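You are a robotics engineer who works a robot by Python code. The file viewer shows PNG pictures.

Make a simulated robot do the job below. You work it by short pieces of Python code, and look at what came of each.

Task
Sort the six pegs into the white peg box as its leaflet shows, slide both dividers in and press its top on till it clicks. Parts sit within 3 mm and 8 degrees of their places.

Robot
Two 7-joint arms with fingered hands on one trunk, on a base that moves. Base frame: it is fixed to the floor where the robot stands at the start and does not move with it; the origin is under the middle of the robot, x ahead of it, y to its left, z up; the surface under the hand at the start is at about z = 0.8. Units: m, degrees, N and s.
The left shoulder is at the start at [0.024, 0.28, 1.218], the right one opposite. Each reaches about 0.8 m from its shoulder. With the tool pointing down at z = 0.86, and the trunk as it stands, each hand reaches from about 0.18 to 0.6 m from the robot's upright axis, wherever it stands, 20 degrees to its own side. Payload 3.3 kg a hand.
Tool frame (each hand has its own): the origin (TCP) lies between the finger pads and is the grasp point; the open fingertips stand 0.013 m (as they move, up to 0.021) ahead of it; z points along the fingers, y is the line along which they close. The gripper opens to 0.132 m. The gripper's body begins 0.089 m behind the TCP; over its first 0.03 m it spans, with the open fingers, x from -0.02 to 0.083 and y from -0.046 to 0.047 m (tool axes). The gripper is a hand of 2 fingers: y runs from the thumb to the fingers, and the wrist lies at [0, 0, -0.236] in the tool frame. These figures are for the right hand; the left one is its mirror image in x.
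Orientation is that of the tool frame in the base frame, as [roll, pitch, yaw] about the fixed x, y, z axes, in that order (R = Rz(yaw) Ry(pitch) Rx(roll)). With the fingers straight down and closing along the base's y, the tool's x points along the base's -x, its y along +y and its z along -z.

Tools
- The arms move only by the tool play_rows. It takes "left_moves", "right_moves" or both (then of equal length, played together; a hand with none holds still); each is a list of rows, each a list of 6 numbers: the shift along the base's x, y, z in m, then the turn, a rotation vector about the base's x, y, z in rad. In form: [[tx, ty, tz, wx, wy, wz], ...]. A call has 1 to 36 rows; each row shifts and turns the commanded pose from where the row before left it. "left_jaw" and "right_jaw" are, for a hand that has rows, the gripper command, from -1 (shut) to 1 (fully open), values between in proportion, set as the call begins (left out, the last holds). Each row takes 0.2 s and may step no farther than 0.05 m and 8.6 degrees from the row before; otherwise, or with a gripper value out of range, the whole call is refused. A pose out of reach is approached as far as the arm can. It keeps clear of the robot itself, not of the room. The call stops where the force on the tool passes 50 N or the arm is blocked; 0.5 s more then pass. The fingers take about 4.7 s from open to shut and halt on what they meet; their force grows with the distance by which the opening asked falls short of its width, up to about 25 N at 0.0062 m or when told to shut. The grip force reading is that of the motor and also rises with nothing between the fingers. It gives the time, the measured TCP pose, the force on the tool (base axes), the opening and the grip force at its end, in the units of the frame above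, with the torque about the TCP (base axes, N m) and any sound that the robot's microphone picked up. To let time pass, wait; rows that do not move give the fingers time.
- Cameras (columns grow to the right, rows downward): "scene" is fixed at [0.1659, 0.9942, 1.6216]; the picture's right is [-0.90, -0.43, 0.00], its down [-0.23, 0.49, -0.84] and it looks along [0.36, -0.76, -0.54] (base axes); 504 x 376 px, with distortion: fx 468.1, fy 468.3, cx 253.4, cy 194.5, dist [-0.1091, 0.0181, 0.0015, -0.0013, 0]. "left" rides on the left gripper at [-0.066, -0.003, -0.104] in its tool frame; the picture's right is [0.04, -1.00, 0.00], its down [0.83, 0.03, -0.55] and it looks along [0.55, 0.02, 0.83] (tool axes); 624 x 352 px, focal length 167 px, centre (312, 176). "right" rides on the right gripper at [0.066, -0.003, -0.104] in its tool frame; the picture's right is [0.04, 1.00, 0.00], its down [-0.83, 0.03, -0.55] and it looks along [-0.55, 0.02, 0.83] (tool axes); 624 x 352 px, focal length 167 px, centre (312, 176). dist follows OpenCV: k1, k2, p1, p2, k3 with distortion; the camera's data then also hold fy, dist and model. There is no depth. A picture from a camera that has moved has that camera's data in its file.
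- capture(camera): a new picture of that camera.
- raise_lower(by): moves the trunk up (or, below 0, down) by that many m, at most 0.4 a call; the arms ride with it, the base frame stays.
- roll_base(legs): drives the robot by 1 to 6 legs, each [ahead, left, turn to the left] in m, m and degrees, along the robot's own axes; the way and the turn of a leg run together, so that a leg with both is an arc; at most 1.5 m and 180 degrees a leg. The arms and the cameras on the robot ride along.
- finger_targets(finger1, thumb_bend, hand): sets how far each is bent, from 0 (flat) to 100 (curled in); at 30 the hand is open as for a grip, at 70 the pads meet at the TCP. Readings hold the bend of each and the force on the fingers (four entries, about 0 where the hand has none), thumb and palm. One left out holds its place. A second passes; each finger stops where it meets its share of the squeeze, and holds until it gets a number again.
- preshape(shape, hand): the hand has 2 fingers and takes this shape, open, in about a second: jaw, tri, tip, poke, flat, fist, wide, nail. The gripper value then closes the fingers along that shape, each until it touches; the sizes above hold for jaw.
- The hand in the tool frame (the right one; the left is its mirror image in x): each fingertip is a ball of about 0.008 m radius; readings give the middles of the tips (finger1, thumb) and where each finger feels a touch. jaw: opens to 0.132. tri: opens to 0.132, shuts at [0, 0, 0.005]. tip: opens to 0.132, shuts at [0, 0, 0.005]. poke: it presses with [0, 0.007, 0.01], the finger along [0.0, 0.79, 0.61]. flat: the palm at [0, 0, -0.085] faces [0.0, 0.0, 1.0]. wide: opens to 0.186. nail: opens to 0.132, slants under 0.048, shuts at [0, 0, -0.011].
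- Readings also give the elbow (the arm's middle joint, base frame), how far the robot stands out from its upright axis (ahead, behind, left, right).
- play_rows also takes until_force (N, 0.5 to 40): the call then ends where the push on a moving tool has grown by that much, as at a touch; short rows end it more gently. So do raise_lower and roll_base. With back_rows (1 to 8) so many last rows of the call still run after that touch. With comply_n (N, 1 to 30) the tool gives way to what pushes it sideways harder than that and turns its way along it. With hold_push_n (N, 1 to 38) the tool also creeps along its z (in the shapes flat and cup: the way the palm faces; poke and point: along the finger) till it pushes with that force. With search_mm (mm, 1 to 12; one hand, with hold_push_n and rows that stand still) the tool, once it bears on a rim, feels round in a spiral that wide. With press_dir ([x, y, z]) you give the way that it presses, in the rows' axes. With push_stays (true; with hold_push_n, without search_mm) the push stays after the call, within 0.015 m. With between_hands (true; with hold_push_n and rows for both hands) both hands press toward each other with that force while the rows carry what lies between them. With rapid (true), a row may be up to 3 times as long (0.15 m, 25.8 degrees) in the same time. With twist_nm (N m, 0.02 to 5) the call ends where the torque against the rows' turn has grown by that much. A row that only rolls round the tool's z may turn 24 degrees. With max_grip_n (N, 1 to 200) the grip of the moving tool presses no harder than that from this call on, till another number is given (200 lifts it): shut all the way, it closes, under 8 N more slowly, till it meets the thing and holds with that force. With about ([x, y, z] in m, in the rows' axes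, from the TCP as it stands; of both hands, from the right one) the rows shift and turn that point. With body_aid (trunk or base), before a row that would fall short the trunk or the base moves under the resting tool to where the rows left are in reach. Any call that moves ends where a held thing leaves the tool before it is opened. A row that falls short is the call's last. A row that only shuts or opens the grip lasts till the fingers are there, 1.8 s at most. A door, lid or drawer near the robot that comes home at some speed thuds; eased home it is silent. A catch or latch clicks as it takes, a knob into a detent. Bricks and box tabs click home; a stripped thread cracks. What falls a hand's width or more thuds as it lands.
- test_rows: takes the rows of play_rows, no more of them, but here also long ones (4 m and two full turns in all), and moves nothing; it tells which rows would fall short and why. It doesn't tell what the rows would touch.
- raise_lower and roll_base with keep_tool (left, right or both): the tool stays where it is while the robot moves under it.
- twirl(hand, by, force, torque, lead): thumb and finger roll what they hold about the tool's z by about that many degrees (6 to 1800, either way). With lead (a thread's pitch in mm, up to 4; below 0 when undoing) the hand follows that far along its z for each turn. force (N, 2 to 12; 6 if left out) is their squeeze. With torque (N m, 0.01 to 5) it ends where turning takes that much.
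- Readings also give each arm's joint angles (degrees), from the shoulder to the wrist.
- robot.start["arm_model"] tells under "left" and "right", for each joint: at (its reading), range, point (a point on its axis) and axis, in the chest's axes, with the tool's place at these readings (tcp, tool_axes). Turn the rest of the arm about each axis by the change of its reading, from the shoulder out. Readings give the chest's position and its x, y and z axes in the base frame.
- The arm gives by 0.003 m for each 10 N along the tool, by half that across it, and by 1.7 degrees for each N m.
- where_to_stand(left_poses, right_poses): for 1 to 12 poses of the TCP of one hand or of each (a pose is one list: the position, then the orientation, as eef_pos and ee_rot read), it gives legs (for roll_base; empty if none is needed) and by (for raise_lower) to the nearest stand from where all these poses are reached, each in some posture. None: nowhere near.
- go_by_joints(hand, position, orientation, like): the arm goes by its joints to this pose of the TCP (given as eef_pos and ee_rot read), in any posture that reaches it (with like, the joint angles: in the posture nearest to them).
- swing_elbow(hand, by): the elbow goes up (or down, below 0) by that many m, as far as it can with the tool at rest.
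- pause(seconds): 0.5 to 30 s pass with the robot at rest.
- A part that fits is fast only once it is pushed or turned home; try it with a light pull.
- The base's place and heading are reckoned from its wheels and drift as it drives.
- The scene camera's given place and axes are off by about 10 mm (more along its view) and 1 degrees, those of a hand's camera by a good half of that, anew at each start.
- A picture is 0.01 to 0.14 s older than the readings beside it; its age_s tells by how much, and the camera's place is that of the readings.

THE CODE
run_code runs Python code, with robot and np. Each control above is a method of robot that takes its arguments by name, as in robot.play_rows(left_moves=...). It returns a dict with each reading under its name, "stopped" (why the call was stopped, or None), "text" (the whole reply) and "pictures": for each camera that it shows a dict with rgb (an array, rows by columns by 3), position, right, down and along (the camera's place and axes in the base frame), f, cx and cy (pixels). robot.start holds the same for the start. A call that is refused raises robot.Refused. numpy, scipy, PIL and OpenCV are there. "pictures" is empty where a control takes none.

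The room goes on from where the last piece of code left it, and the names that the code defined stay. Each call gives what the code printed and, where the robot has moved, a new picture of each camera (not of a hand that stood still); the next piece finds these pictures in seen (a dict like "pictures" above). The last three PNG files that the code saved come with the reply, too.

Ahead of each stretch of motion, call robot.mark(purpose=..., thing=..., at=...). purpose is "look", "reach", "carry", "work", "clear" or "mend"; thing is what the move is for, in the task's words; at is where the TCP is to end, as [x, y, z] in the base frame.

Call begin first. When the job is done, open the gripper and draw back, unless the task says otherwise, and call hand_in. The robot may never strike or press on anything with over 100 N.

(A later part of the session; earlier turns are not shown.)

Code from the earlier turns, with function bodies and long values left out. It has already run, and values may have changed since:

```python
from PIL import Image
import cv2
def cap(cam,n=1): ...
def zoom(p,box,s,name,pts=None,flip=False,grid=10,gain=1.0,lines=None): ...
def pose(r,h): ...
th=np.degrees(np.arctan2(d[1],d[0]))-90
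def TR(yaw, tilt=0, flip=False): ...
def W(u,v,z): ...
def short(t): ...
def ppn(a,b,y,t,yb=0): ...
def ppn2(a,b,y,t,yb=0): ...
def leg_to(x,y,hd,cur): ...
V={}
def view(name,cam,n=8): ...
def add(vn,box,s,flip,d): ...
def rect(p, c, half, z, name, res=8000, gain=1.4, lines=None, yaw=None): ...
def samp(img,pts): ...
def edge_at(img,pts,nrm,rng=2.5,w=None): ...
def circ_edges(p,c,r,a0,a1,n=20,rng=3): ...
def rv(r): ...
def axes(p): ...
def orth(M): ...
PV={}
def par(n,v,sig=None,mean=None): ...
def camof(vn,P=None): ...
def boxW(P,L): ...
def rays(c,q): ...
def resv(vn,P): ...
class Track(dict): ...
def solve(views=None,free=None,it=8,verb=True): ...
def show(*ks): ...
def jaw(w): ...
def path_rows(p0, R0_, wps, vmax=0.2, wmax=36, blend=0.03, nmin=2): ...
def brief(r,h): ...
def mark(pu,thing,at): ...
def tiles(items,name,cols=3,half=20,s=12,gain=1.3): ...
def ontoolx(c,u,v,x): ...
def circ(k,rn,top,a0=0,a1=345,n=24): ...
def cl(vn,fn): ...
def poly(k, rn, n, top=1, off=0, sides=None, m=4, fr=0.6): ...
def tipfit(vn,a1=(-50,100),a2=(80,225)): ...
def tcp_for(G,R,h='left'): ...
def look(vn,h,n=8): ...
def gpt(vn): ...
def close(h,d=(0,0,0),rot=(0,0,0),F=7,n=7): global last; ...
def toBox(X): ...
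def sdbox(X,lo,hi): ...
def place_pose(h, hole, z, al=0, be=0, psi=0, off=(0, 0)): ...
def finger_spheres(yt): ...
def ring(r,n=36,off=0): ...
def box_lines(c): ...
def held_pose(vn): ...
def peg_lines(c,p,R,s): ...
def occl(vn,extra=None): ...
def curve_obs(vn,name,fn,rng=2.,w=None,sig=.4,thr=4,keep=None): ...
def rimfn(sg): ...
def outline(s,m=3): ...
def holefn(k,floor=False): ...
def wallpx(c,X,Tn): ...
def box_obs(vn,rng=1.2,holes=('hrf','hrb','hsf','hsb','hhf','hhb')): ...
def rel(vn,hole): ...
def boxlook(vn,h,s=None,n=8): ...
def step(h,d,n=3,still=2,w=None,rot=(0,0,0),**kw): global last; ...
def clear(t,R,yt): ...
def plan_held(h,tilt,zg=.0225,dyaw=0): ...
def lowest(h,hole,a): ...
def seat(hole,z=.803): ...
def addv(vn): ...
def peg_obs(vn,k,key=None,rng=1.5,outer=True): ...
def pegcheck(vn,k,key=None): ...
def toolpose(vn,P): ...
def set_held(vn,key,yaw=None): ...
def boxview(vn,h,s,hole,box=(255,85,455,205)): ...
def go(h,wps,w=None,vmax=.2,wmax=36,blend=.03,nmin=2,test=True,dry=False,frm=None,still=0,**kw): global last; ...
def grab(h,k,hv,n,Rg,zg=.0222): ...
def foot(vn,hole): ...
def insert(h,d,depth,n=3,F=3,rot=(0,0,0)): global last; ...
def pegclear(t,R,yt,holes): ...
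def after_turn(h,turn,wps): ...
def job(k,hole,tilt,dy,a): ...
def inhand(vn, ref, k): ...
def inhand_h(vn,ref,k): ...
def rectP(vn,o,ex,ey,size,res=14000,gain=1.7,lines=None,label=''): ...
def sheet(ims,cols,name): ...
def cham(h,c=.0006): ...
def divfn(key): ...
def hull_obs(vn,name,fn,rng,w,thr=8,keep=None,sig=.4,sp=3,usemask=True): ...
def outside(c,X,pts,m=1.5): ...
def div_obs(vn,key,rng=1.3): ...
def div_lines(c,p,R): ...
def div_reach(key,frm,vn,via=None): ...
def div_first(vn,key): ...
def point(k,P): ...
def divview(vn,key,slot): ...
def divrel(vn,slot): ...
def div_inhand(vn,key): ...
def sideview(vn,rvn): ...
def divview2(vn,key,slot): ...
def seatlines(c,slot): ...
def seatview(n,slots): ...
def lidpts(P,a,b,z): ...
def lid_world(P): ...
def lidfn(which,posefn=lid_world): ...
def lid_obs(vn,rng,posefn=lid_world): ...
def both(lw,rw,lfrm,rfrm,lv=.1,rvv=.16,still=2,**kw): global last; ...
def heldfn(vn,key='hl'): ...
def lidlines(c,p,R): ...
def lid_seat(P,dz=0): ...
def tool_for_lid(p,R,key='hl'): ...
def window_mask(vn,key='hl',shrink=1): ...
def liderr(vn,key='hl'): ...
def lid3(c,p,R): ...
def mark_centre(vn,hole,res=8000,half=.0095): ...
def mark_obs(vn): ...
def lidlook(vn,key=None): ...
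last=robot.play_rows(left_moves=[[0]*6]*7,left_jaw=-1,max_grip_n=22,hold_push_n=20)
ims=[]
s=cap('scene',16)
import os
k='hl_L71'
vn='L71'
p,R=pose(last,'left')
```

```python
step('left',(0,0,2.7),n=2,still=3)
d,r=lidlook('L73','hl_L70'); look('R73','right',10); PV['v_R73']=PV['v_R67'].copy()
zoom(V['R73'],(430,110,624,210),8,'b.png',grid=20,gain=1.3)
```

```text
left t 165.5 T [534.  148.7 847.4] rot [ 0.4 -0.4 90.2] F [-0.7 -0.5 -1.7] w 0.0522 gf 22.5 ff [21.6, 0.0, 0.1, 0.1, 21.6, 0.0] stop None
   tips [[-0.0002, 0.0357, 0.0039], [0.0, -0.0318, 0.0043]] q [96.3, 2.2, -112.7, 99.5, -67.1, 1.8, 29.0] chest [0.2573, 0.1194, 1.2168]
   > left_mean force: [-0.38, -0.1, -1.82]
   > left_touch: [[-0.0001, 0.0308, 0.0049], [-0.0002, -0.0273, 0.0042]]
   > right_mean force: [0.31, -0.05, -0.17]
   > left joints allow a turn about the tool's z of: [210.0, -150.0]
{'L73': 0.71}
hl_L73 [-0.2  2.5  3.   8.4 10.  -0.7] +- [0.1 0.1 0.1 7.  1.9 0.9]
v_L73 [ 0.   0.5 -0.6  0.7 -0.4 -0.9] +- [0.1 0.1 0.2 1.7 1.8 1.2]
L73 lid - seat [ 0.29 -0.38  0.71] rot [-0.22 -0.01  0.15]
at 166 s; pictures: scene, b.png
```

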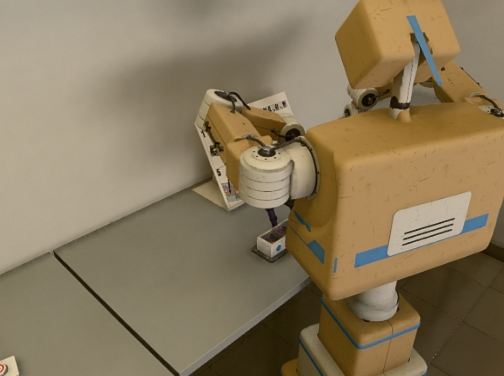

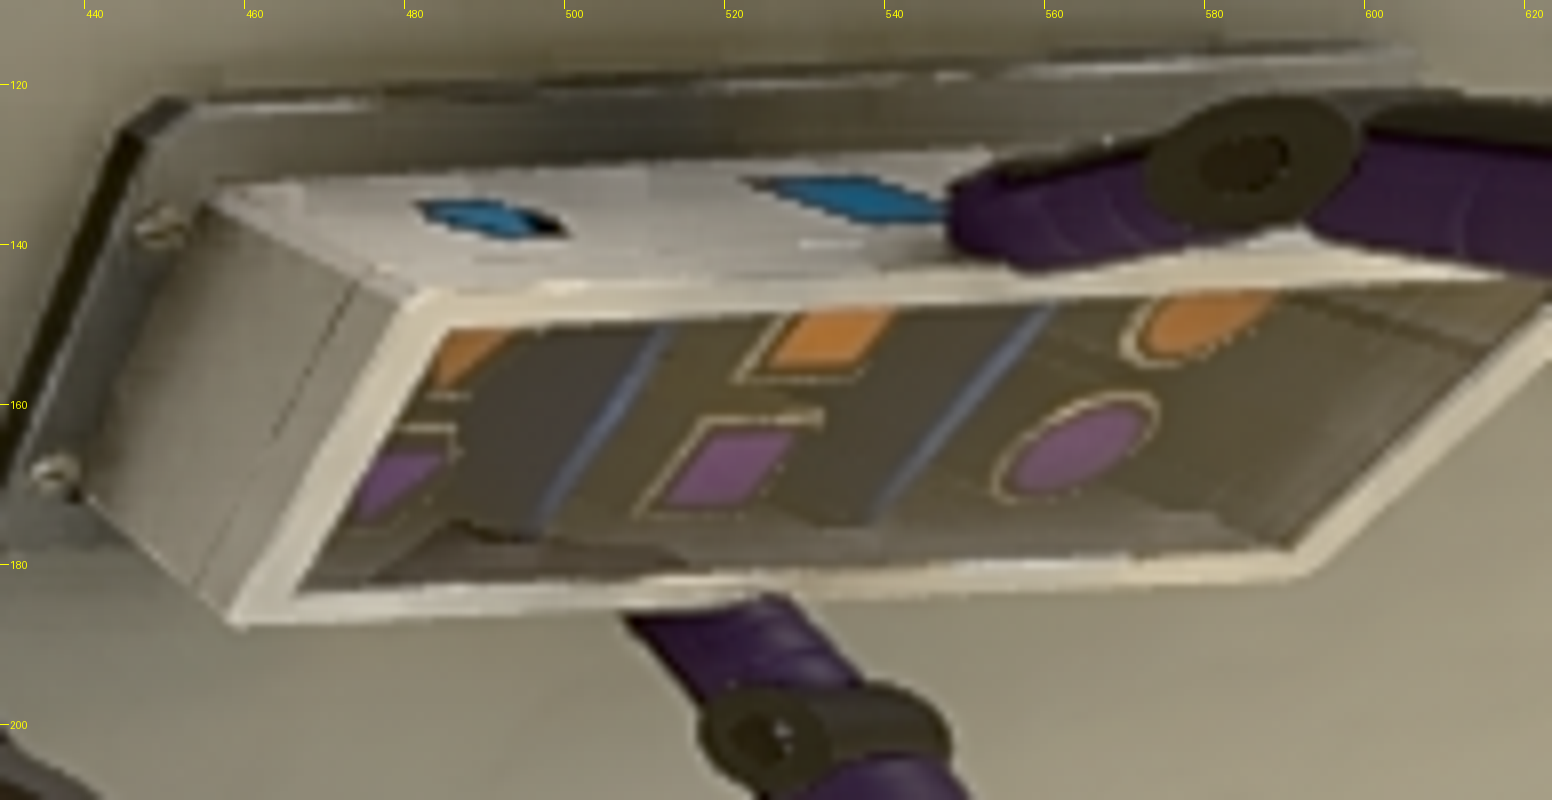

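```python
step('left',(0,0,-2.8),n=2,still=0)
if last['left_ft_force'][2]>-1.0 or True:
    p,R=pose(last,'left'); tgt=W(.52,.22,.97)
    rows=[[0]*6]*4+path_rows(p,R,[(p+np.array([0,0,.05]),R),(tgt,TR(th+75))],vmax=.18)
    print(robot.test_rows(left_moves=rows)['text'].split('\n')[0],len(rows))
look('R74','right',6); PV['v_R74']=PV['v_R67'].copy()
def shift(a,b,box=(476,128,505,150)):
    x0,y0,x1,y1=box; A=V[a]['rgb'].astype(np.float32).mean(2); B=V[b]['rgb'].astype(np.float32).mean(2)
    M=np.array([[1,0,x0],[0,1,y0]],np.float32); _,M=cv2.findTransformECC(A[y0:y1,x0:x1].copy(),B,M,cv2.MOTION_TRANSLATION,(3,100,1e-6),None,3); return M[:,2]-[x0,y0]
print(shift('R72','R73'),shift('R72','R74'))
if np.abs(shift('R72','R74')).max()<.6:
    mark('clear','top of the peg box',tgt)
    last=robot.play_rows(left_moves=rows,left_jaw=jaw(.10)); brief(last,'left')
    look('L75','left',10); look('R75','right',10); PV['v_R75']=PV['v_R67'].copy()
    zoom(V['L75'],(232,60,412,240),7,'a.png',grid=20,gain=1.3)
    zoom(V['R75'],(420,105,624,205),7,'b.png',grid=20,gain=1.3)
```

```text
left t 166.2 T [533.6 149.6 845.5] rot [ 0.3 -0.3 90.1] F [0.6 0.2 0.2] w 0.0522 gf 21.5 ff [21.4, 0.1, 0.0, 0.1, 22.1, 0.0] stop None
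   tips [[-0.0002, 0.0357, 0.0039], [0.0, -0.0318, 0.0043]] q [96.1, 2.1, -112.8, 99.3, -67.0, 1.6, 28.9] chest [0.2572, 0.1195, 1.2169]
   > left_touch: [[-0.0004, 0.0309, 0.004], [0.0003, -0.0268, 0.0046]]
   > left joints allow a turn about the tool's z of: [210.0, -150.0]
every row is in reach 11
[0.9715 0.2617] [-0.1964  0.1089]
left t 170.0 T [518.5 220.8 969.8] rot [-0.1  0.1 75.1] F [-0.   0.1  0.3] w 0.0988 gf 0.0 ff [0.0, 0.1, 0.1, 0.0, 0.0, 0.1] stop None
   tips [[-0.0003, 0.0578, 0.0055], [-0.0002, -0.0585, 0.0048]] q [116.5, 16.8, -104.6, 126.5, -69.9, 15.0, 26.7] chest [0.2573, 0.1199, 1.2167]
   > left joints allow a turn about the tool's z of: [200.0, -140.0]
at 170 s; pictures: scene, left, a.png, b.png
```

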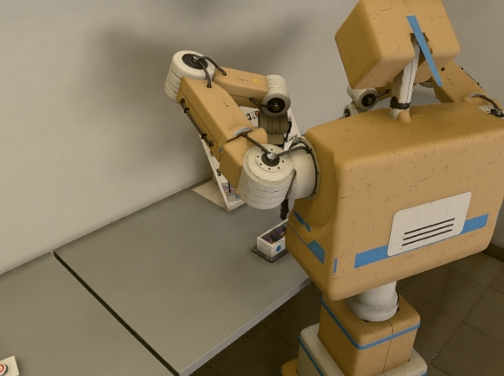

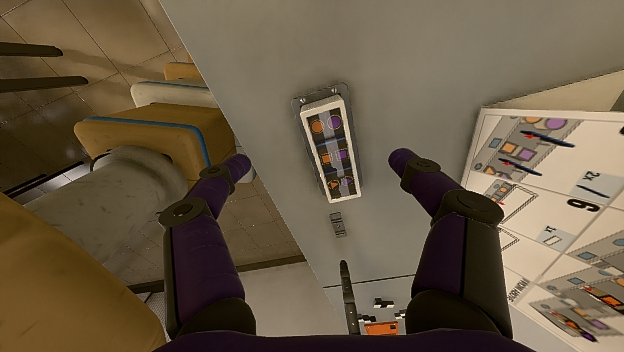

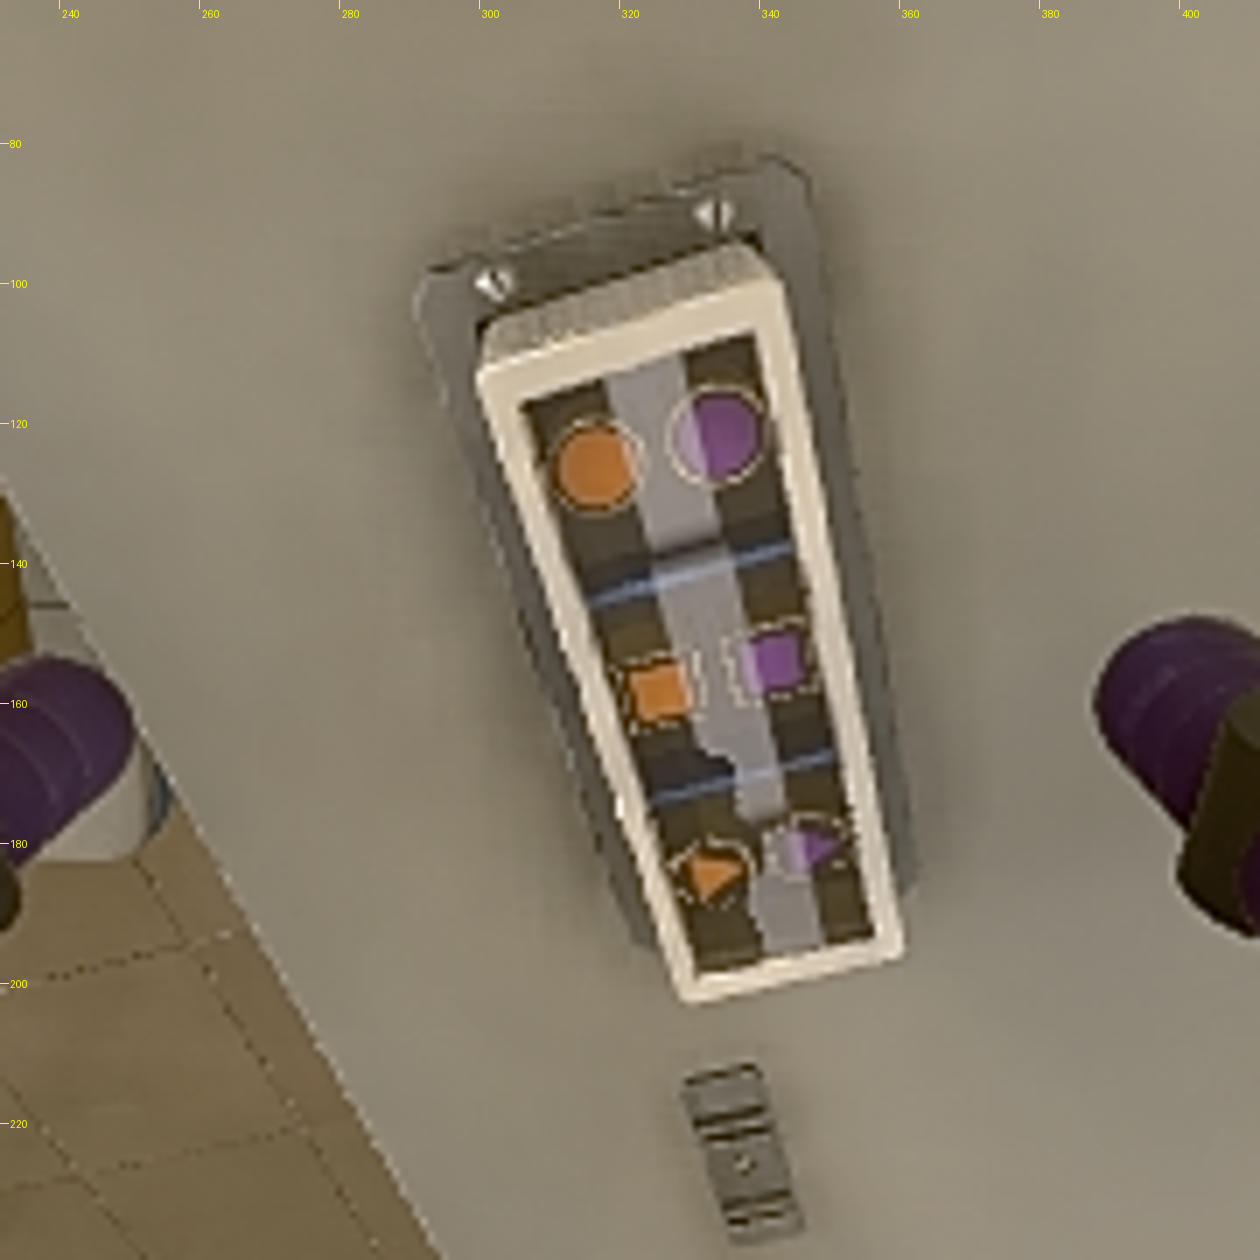

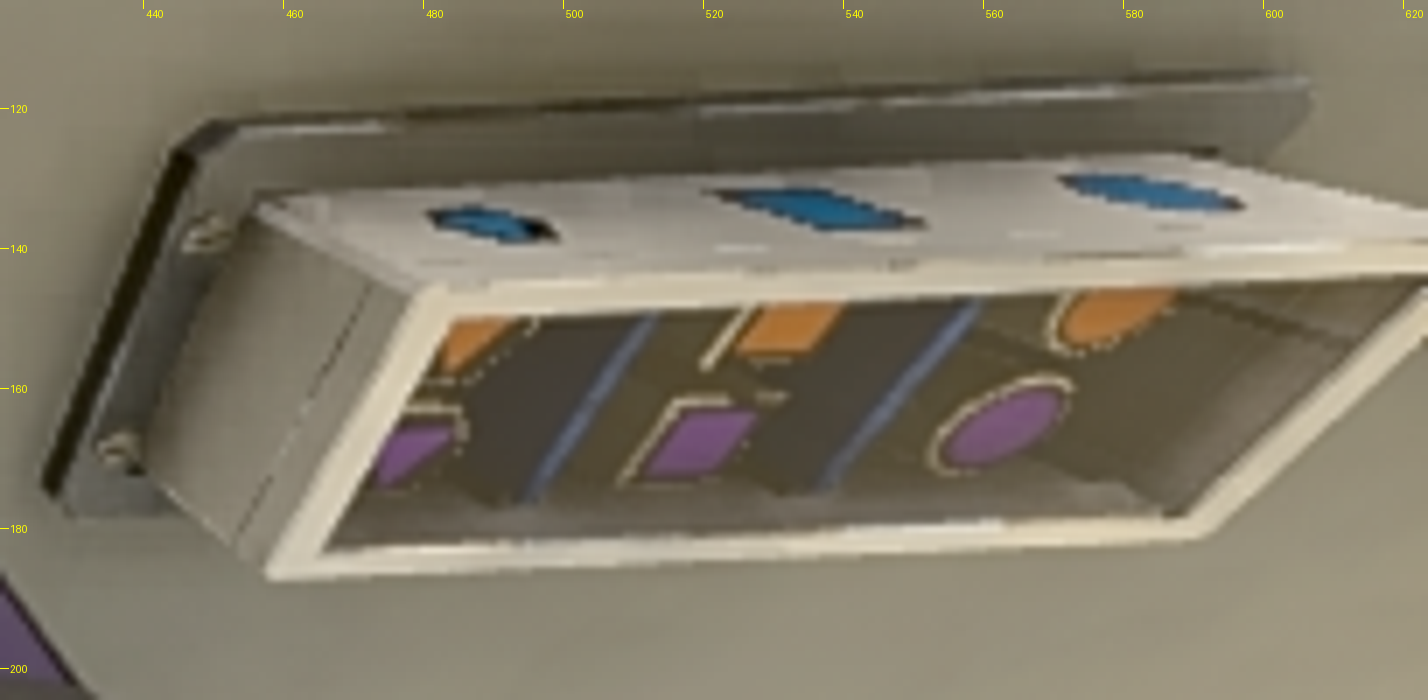

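Request:
hand_in()

```text
Handed in.
```

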